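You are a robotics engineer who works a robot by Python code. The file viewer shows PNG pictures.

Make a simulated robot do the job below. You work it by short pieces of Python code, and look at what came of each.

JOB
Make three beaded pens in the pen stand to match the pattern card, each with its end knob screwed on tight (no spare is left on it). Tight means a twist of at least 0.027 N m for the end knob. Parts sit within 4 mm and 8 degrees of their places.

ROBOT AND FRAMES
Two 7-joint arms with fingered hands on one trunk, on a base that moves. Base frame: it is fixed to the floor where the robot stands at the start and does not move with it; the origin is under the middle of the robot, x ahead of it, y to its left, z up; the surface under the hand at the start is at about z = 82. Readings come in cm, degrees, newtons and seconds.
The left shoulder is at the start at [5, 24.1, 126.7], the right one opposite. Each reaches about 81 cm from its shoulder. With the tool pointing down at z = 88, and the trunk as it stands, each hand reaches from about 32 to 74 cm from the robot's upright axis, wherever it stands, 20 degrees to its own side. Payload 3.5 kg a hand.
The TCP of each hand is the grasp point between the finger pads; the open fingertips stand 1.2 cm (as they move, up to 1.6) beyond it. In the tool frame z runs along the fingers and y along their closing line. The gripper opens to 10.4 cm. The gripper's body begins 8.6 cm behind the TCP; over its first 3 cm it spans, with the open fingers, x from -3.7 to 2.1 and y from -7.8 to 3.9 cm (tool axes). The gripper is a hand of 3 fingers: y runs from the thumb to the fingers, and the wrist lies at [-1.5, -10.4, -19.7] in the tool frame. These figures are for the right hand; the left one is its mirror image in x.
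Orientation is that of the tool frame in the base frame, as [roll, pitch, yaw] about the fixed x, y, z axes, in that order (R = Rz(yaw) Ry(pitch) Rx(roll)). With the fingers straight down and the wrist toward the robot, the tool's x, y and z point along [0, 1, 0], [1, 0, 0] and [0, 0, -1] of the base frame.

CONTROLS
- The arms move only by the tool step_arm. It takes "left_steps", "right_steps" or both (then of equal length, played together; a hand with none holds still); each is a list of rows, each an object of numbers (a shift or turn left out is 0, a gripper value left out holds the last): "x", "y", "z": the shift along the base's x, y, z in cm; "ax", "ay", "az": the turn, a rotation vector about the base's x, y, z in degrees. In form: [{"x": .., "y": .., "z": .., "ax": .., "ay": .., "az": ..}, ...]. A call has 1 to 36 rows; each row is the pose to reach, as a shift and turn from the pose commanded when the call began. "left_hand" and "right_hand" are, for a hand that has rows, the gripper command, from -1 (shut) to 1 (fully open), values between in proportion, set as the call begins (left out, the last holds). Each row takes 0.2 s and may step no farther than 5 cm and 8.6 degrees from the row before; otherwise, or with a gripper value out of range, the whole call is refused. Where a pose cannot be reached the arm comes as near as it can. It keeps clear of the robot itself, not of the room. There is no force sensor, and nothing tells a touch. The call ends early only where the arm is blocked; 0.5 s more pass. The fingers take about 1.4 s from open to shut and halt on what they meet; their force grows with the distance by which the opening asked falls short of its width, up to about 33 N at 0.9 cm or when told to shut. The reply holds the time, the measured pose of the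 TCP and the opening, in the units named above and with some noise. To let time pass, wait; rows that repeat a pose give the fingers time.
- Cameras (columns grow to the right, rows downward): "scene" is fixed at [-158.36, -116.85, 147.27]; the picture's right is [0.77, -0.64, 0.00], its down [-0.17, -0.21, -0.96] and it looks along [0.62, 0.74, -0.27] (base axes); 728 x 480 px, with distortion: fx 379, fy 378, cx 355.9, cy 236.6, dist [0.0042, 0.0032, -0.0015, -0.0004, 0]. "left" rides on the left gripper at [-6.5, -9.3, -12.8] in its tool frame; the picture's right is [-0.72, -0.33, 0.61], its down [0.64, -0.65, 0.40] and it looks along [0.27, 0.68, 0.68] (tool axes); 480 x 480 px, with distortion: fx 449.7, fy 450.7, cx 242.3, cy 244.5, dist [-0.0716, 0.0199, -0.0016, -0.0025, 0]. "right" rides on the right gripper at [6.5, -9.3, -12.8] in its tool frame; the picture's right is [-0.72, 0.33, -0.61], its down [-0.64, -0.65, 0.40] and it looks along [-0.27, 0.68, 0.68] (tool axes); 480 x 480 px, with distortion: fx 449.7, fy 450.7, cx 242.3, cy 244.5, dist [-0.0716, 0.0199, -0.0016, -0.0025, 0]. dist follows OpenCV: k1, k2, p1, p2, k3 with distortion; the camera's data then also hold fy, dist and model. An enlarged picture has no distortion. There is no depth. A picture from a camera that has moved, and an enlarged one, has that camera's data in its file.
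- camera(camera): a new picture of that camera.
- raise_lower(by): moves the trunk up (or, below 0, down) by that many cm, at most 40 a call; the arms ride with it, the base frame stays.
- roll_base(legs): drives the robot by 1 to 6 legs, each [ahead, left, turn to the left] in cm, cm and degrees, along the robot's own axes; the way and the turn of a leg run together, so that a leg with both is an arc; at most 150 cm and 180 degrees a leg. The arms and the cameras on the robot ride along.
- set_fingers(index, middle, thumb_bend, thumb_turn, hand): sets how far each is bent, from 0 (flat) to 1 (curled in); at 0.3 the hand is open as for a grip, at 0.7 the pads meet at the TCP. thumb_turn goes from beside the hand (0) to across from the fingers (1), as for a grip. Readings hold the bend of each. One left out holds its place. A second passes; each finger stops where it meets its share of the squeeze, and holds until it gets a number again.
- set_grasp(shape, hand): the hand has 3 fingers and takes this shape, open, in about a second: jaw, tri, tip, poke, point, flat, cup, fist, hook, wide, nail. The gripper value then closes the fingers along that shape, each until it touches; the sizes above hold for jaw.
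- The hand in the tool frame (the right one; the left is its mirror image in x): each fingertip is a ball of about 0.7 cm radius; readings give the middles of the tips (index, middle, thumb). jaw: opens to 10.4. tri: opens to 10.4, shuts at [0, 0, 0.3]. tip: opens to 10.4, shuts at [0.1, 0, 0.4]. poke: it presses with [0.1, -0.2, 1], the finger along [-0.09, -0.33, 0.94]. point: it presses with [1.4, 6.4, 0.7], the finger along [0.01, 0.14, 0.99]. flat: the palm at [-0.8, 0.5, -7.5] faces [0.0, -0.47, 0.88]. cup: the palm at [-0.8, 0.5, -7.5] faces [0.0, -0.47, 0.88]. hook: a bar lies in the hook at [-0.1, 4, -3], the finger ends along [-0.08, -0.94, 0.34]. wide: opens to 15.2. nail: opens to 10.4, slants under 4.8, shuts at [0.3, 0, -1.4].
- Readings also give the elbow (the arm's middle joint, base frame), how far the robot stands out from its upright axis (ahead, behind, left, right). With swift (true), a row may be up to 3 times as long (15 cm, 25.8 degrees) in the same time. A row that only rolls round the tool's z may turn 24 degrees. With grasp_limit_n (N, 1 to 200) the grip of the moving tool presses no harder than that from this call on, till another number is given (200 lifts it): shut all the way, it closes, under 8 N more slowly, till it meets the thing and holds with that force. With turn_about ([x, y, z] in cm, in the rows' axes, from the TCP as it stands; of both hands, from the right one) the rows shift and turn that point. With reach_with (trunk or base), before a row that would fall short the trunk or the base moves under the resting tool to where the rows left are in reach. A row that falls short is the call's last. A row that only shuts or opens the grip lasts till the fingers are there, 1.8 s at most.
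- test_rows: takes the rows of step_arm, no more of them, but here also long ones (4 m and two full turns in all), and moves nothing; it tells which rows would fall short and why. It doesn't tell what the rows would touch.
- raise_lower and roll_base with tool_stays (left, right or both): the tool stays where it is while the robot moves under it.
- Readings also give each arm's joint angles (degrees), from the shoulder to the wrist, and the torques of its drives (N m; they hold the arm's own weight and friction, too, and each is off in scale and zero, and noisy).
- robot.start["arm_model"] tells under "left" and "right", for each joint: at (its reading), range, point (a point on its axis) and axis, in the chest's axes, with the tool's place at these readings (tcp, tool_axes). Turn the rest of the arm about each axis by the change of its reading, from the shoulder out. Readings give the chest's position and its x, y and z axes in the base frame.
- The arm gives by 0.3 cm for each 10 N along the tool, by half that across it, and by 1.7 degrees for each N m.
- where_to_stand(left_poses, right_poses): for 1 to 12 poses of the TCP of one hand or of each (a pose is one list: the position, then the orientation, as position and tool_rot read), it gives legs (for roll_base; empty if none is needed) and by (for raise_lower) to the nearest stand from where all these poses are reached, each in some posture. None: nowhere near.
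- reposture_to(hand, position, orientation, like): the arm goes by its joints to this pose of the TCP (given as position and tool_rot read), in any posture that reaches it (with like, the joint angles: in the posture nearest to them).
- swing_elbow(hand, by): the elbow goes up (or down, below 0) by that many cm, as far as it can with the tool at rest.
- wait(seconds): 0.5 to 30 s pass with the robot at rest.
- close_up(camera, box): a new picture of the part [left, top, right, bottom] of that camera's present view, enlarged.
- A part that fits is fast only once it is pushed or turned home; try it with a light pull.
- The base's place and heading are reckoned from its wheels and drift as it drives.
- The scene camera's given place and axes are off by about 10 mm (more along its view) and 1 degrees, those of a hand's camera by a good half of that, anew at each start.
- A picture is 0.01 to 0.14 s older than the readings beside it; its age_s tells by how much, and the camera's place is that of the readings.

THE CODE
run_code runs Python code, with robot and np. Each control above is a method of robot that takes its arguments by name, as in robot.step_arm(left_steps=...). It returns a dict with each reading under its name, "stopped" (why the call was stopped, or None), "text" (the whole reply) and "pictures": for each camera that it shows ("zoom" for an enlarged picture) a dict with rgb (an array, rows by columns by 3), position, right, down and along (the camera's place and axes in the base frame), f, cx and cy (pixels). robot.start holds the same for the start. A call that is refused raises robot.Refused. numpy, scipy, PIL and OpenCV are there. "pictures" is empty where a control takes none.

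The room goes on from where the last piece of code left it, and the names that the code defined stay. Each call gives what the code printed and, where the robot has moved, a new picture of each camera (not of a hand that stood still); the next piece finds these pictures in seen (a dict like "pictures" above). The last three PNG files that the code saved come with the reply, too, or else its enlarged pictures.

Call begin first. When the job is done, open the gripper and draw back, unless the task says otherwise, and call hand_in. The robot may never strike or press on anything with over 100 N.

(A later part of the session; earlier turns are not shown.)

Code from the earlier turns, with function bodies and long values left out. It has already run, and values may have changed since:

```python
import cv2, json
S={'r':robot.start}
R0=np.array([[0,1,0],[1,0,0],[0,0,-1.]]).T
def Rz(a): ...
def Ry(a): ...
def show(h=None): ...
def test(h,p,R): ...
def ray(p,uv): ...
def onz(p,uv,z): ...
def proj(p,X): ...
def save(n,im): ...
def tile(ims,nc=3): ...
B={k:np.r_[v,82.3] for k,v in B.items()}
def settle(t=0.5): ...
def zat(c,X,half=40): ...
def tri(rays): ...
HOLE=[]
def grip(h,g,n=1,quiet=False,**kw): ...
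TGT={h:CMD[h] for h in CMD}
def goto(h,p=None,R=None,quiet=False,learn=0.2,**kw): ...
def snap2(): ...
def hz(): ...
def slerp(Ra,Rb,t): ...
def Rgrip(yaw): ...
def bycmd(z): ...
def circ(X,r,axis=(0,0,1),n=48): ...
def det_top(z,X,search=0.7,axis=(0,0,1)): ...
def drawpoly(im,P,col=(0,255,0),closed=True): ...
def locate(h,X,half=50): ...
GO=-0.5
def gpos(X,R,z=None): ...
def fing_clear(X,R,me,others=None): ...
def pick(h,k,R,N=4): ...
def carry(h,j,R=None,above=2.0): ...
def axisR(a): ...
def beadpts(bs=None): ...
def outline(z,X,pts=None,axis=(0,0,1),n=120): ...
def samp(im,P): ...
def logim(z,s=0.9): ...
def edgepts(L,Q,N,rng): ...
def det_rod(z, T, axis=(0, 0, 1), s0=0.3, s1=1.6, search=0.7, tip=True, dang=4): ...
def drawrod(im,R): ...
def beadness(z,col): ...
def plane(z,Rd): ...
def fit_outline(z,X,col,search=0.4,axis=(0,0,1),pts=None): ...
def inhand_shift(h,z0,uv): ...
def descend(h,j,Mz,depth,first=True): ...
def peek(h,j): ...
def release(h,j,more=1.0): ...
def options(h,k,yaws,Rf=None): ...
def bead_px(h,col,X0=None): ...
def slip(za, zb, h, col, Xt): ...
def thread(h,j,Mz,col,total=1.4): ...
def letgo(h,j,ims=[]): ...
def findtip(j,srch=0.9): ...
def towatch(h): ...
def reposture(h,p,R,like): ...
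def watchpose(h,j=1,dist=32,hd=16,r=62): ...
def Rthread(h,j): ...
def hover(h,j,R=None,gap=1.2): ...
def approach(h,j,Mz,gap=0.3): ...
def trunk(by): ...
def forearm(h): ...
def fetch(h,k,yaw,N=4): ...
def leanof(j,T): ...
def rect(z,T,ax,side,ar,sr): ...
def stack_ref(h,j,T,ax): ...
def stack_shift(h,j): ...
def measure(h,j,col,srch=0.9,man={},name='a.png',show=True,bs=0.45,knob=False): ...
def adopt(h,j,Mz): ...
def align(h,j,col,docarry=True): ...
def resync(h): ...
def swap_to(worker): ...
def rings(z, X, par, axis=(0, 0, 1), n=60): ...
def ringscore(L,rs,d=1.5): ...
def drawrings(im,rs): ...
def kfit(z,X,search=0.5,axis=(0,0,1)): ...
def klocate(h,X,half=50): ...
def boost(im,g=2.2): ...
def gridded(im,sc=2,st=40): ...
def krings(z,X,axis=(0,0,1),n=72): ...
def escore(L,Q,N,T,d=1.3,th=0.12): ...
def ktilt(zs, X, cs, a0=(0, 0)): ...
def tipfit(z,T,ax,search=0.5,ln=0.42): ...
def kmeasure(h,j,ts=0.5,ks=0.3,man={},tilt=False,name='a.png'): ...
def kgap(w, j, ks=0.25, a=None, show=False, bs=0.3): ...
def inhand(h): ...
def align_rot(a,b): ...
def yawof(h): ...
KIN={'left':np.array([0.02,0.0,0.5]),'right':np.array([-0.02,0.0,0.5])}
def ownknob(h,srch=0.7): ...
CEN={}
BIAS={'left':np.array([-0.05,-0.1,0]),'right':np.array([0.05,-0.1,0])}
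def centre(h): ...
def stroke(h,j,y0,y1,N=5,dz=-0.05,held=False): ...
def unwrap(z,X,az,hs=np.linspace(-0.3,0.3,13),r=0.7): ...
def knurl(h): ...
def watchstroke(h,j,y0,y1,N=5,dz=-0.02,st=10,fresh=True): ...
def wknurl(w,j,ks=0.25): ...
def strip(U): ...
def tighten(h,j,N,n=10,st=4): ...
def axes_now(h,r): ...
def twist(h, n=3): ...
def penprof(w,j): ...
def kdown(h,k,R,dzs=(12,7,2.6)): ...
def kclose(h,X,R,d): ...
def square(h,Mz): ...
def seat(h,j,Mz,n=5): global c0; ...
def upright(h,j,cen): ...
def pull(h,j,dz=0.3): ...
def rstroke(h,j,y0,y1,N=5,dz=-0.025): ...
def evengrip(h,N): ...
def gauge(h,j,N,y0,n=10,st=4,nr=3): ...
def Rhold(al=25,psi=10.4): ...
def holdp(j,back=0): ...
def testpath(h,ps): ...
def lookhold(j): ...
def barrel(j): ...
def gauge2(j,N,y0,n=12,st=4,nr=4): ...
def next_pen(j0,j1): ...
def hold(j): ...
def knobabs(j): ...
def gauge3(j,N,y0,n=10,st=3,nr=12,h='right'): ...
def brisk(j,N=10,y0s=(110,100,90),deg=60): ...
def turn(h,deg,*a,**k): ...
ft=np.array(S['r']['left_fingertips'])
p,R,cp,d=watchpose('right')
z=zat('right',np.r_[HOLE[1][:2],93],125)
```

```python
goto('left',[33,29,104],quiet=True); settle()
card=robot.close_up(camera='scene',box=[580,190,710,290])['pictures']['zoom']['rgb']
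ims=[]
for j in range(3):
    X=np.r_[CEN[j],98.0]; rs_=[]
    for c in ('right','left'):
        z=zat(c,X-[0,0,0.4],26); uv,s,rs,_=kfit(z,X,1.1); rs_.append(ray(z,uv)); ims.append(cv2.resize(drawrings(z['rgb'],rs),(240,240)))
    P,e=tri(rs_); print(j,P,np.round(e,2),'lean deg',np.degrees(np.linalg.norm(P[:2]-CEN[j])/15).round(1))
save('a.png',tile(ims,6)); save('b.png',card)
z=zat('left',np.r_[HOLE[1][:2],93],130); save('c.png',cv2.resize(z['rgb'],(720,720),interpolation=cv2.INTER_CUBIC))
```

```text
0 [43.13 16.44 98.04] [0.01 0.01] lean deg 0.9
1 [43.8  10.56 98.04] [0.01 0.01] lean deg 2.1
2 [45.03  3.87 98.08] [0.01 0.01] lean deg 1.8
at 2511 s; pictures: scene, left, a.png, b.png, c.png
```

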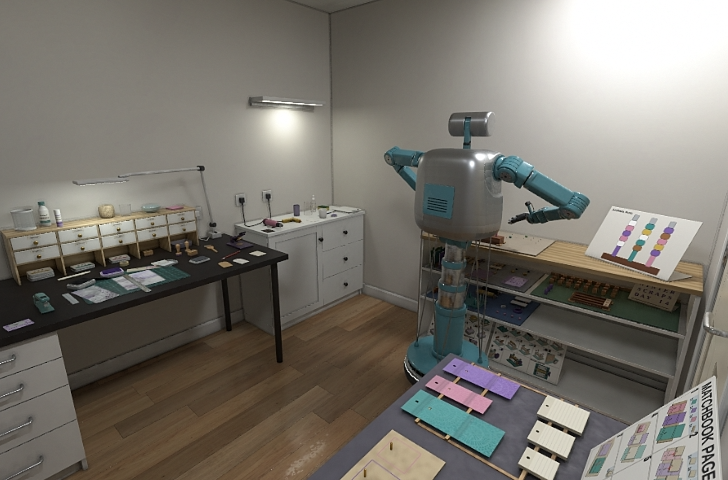

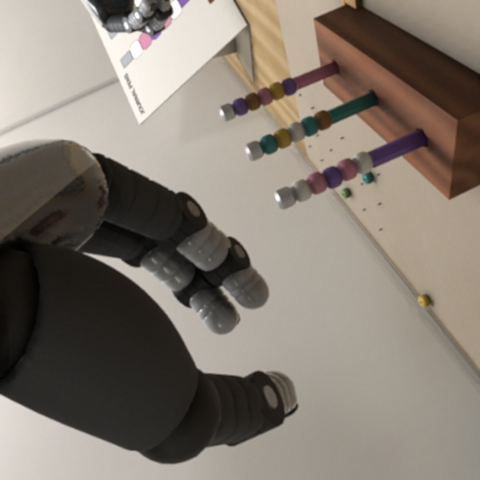

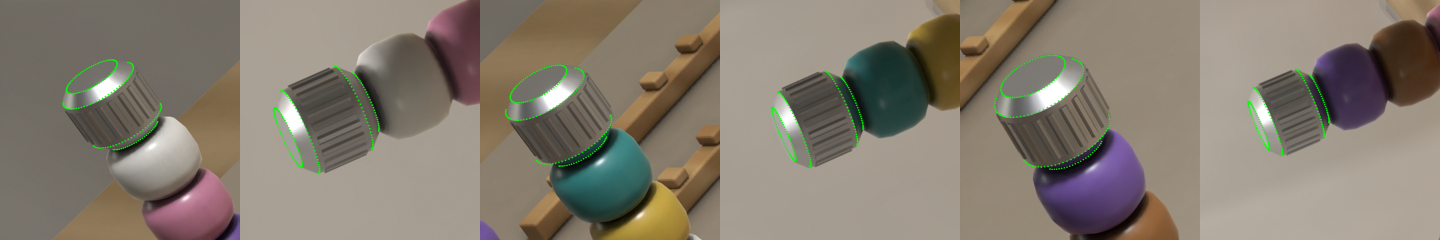

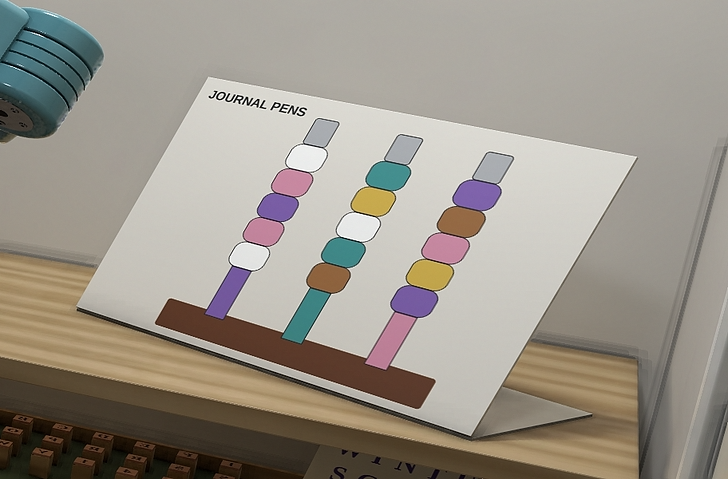

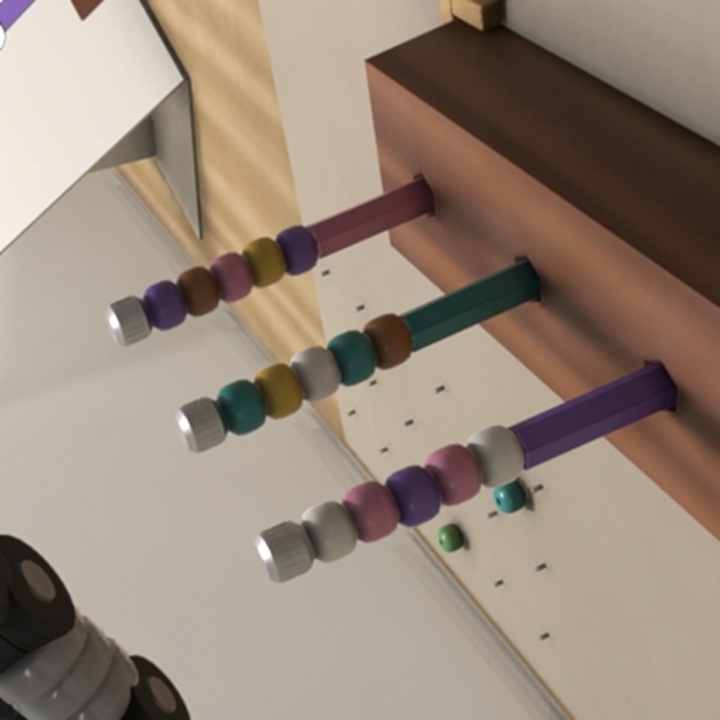

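```python
def lean(j,cams=('right','left'),show=None):
    out={}
    for c in cams:
        z=zat(c,np.r_[CEN[j],93.0],95 if c=='right' else 90)
        X=np.r_[CEN[j],98.05]; uv,s,rs,_=kfit(z,X,1.1)
        Xb=np.r_[CEN[j],90.3]; v=z['position']-Xb; side=np.cross([0,0,1],v); side/=np.linalg.norm(side)
        ss=np.arange(-1.3,1.3,0.01); hs=np.linspace(0.3,-0.3,7); P=Xb+ss[None,:,None]*side+hs[:,None,None]*np.array([0,0,1.])
        L=samp(logim(z,0.7),proj(z,P.reshape(-1,3)).reshape(7,-1,2)).mean(0); ch=L-L.mean(1,keepdims=True); g=np.r_[np.zeros(3),np.linalg.norm(ch[6:]-ch[:-6],axis=1)+0.3*np.abs(L[6:]-L[:-6]).mean(1),np.zeros(3)]
        best=max((min(g[a],g[a+w])+0.3*(g[a]+g[a+w]),a,w) for w in range(96,120) for a in range(len(ss)-w)); s0=ss[best[1]]+best[2]*0.005
        o,d=ray(z,uv); n=np.cross(side,[0,0,1]); K=o+d*((Xb-o)@n)/(d@n)
        out[c]=(side,(K-Xb)@side-s0)
        if show is not None: show.append(drawpoly(drawrings(z['rgb'],rs),proj(z,[Xb+side*ss[best[1]],Xb+side*ss[best[1]+best[2]]]),(255,255,0),False))
    A=np.array([out[c][0][:2] for c in cams]); b=np.array([out[c][1] for c in cams]); t=np.linalg.solve(A,b)/7.75
    return t
ims=[]; LE=[lean(j,show=ims) for j in range(3)]
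print(np.degrees(LE), np.array(LE)*15)
save('a.png',tile([cv2.resize(i,(400,400)) for i in ims[::2]+ims[1::2]]))
```

```text
[[-0.22 -0.77]
 [-2.28  1.17]
 [-3.23  1.45]] [[-0.06 -0.2 ]
 [-0.6   0.31]
 [-0.84  0.38]]
at 2511 s; pictures: a.png
```

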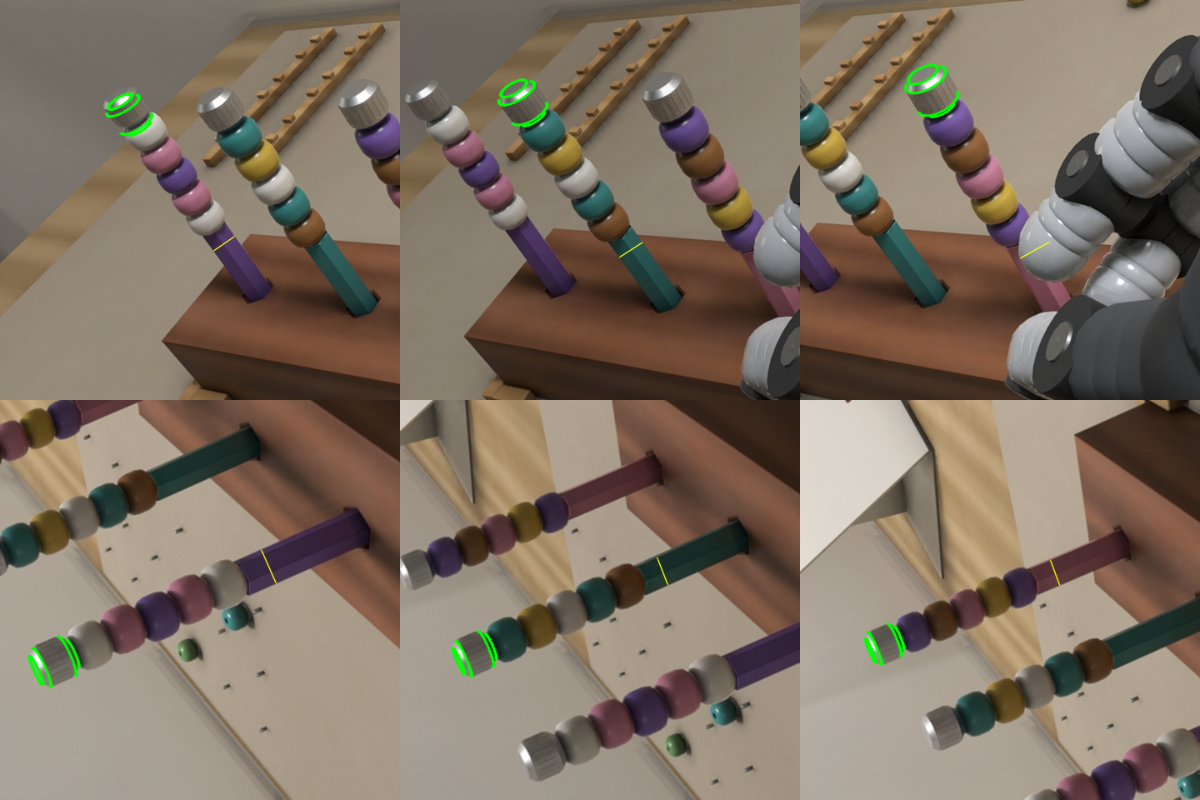

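```python
h='right'
goto(h,[44,-12,104],quiet=True); goto(h,[50,-6,104],Rgrip(40),quiet=True); grip(h,-0.4,quiet=True)
R=Rz(40)@Ry(-2)@R0
def straighten(j,Xg,z=98.58):
    q=np.r_[Xg[:2],0]-R@KIN[h]; goto(h,np.r_[q[:2],103],R,quiet=True); goto(h,np.r_[q[:2],z+3],step=1.5,quiet=True); settle()
    X=np.r_[Xg[:2],98.05]; zo=zat(h,X,70); c,s,rs,_=kfit(bycmd(zo),X,0.8); Xo=onz(bycmd(zo),c,X[2]); print('knob',Xo,round(s,2)); assert s>0.45
    q=Xo-R@KIN[h]; goto(h,np.r_[q[:2],z+1.5],step=0.7,quiet=True); goto(h,np.r_[q[:2],z],step=0.4,quiet=True); settle()
    centre(h); grip(h,-1,n=2,grasp_limit_n=3); settle()
    d,s,im=ownknob(h,0.4); C=TGT[h][0]+R@KIN[h]+d-R@BIAS[h]; sh=CEN[j]-C[:2]; print('shift',sh)
    goto(h,TGT[h][0]+np.r_[sh,0],step=0.08,quiet=True,learn=0); settle()
    grip(h,-0.75,quiet=True); settle(); grip(h,-0.4,quiet=True); settle(1.5)
    d,s,im=ownknob(h); print('after',TGT[h][0]+R@KIN[h]+d-R@BIAS[h],CEN[j])
    goto(h,TGT[h][0]+[0,0,4.5],step=0.8,quiet=True); return im
ims=[straighten(1,np.array([43.8,10.56])),straighten(2,np.array([45.05,3.9]))]
save('a.png',tile(ims,2))
```

```text
knob [43.91 10.84 98.05] 0.74
  off [-0.12 -0.19]  off [ 0.   -0.11]right -1 gap 0.74 [[0.91, 1.21, 0.37], [-0.87, 1.17, 0.41], [0.03, -1.0, 0.34]] [0.66, 0.67, 0.68, 1.0]
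shift [ 0.25 -0.5 ]
after [44.26 10.29 98.08] [44.3  10.33]
knob [45.12  3.96 98.05] 0.81
  off [ 0.06 -0.04]right -1 gap 0.67 [[0.87, 1.16, 0.37], [-0.81, 1.1, 0.35], [0.1, -1.01, 0.38]] [0.66, 0.67, 0.68, 1.0]
shift [ 0.19 -0.12]
after [45.47  3.96 98.08] [45.48  3.98]
at 2546 s; pictures: scene, right, a.png
```

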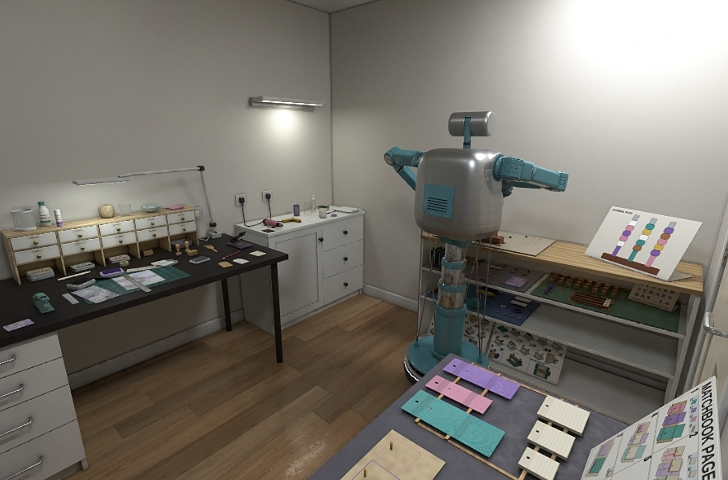

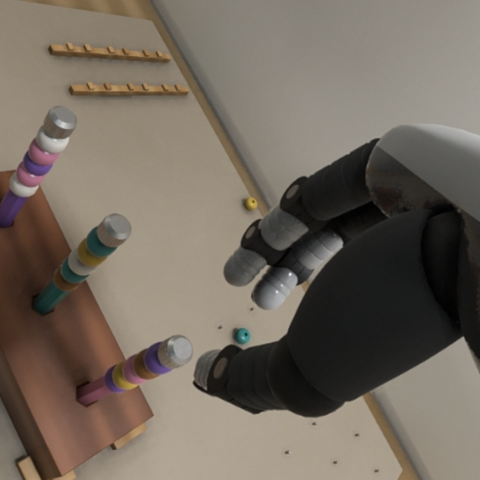

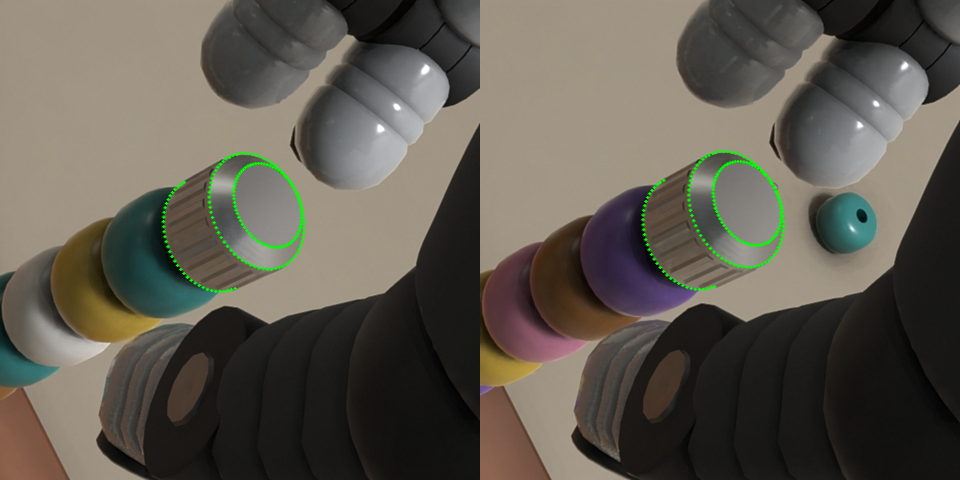

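```python
goto(h,[47,-8,106],quiet=True)
p,R,cp,d=watchpose('right')
goto(h,[43,-13,106],R,quiet=True); goto(h,p+[2.5,-7,3],quiet=True)
goto('left',[32,33,106],quiet=True)
grip('right',1,quiet=True); grip('left',1,quiet=True); settle(5); show()
ims=[]; LE=[lean(j,show=ims) for j in range(3)]
print(np.degrees(LE))
save('a.png',tile([cv2.resize(i,(360,360)) for i in ims[::2]+ims[1::2]]))
sp=[]
for k,v in B.items():
    z=zat('left',v,35); sp.append(cv2.resize(drawpoly(z['rgb'].copy(),outline(z,v)[0]),(300,300)))
save('b.png',tile(sp))
```

```text
left [31.93, 33.02, 105.93] [179.8, -65.0, 10.6] gap 9.84 q [-11.7, 110.7, -54.3, 141.4, -84.6, -48.4, 73.3]
right [40.89, -11.85, 101.69] [-179.4, -62.0, 105.5] gap 10.19 q [40.1, 60.4, -67.1, 105.5, 130.0, -20.4, -5.1]
[[ 0.06 -1.36]
 [-0.1  -0.3 ]
 [-0.6  -0.73]]
at 2559 s; pictures: scene, right, left, a.png, b.png
```

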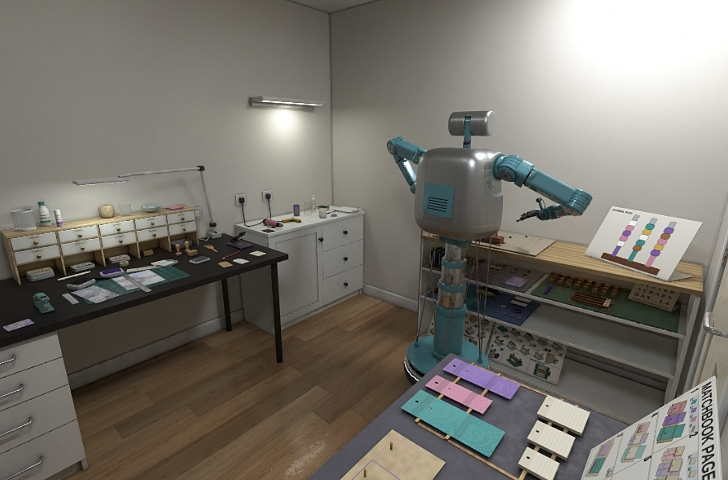

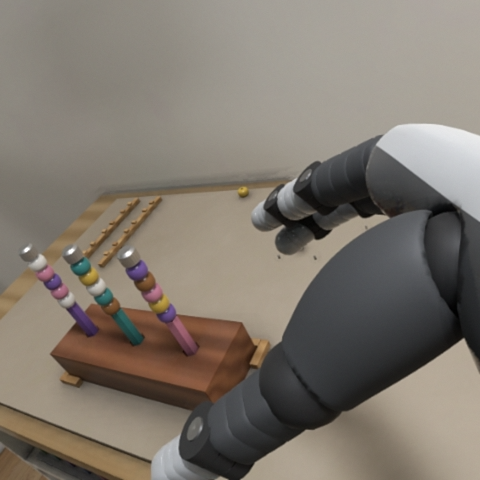

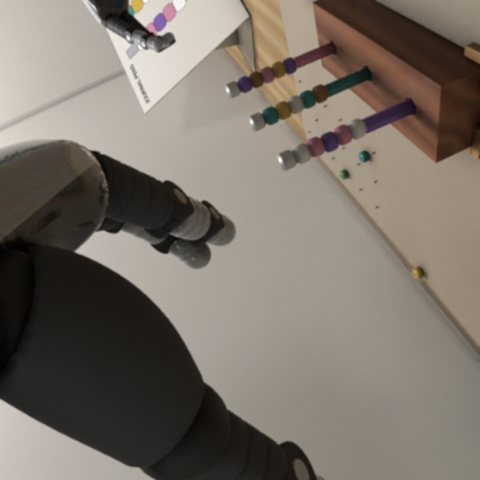

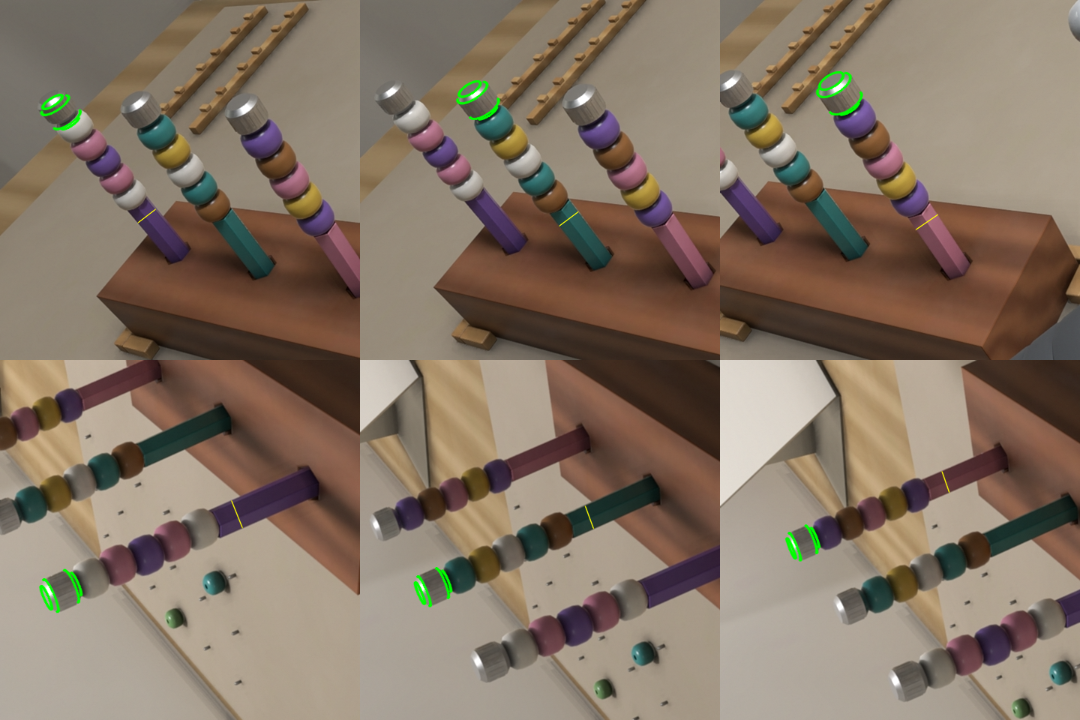

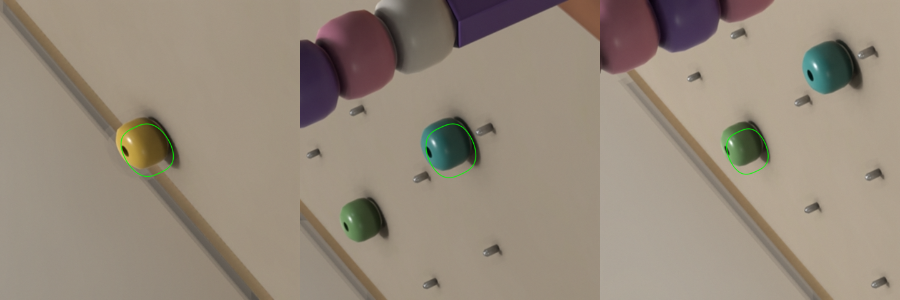

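Request:
hand_in()

```text
Handed in.
```

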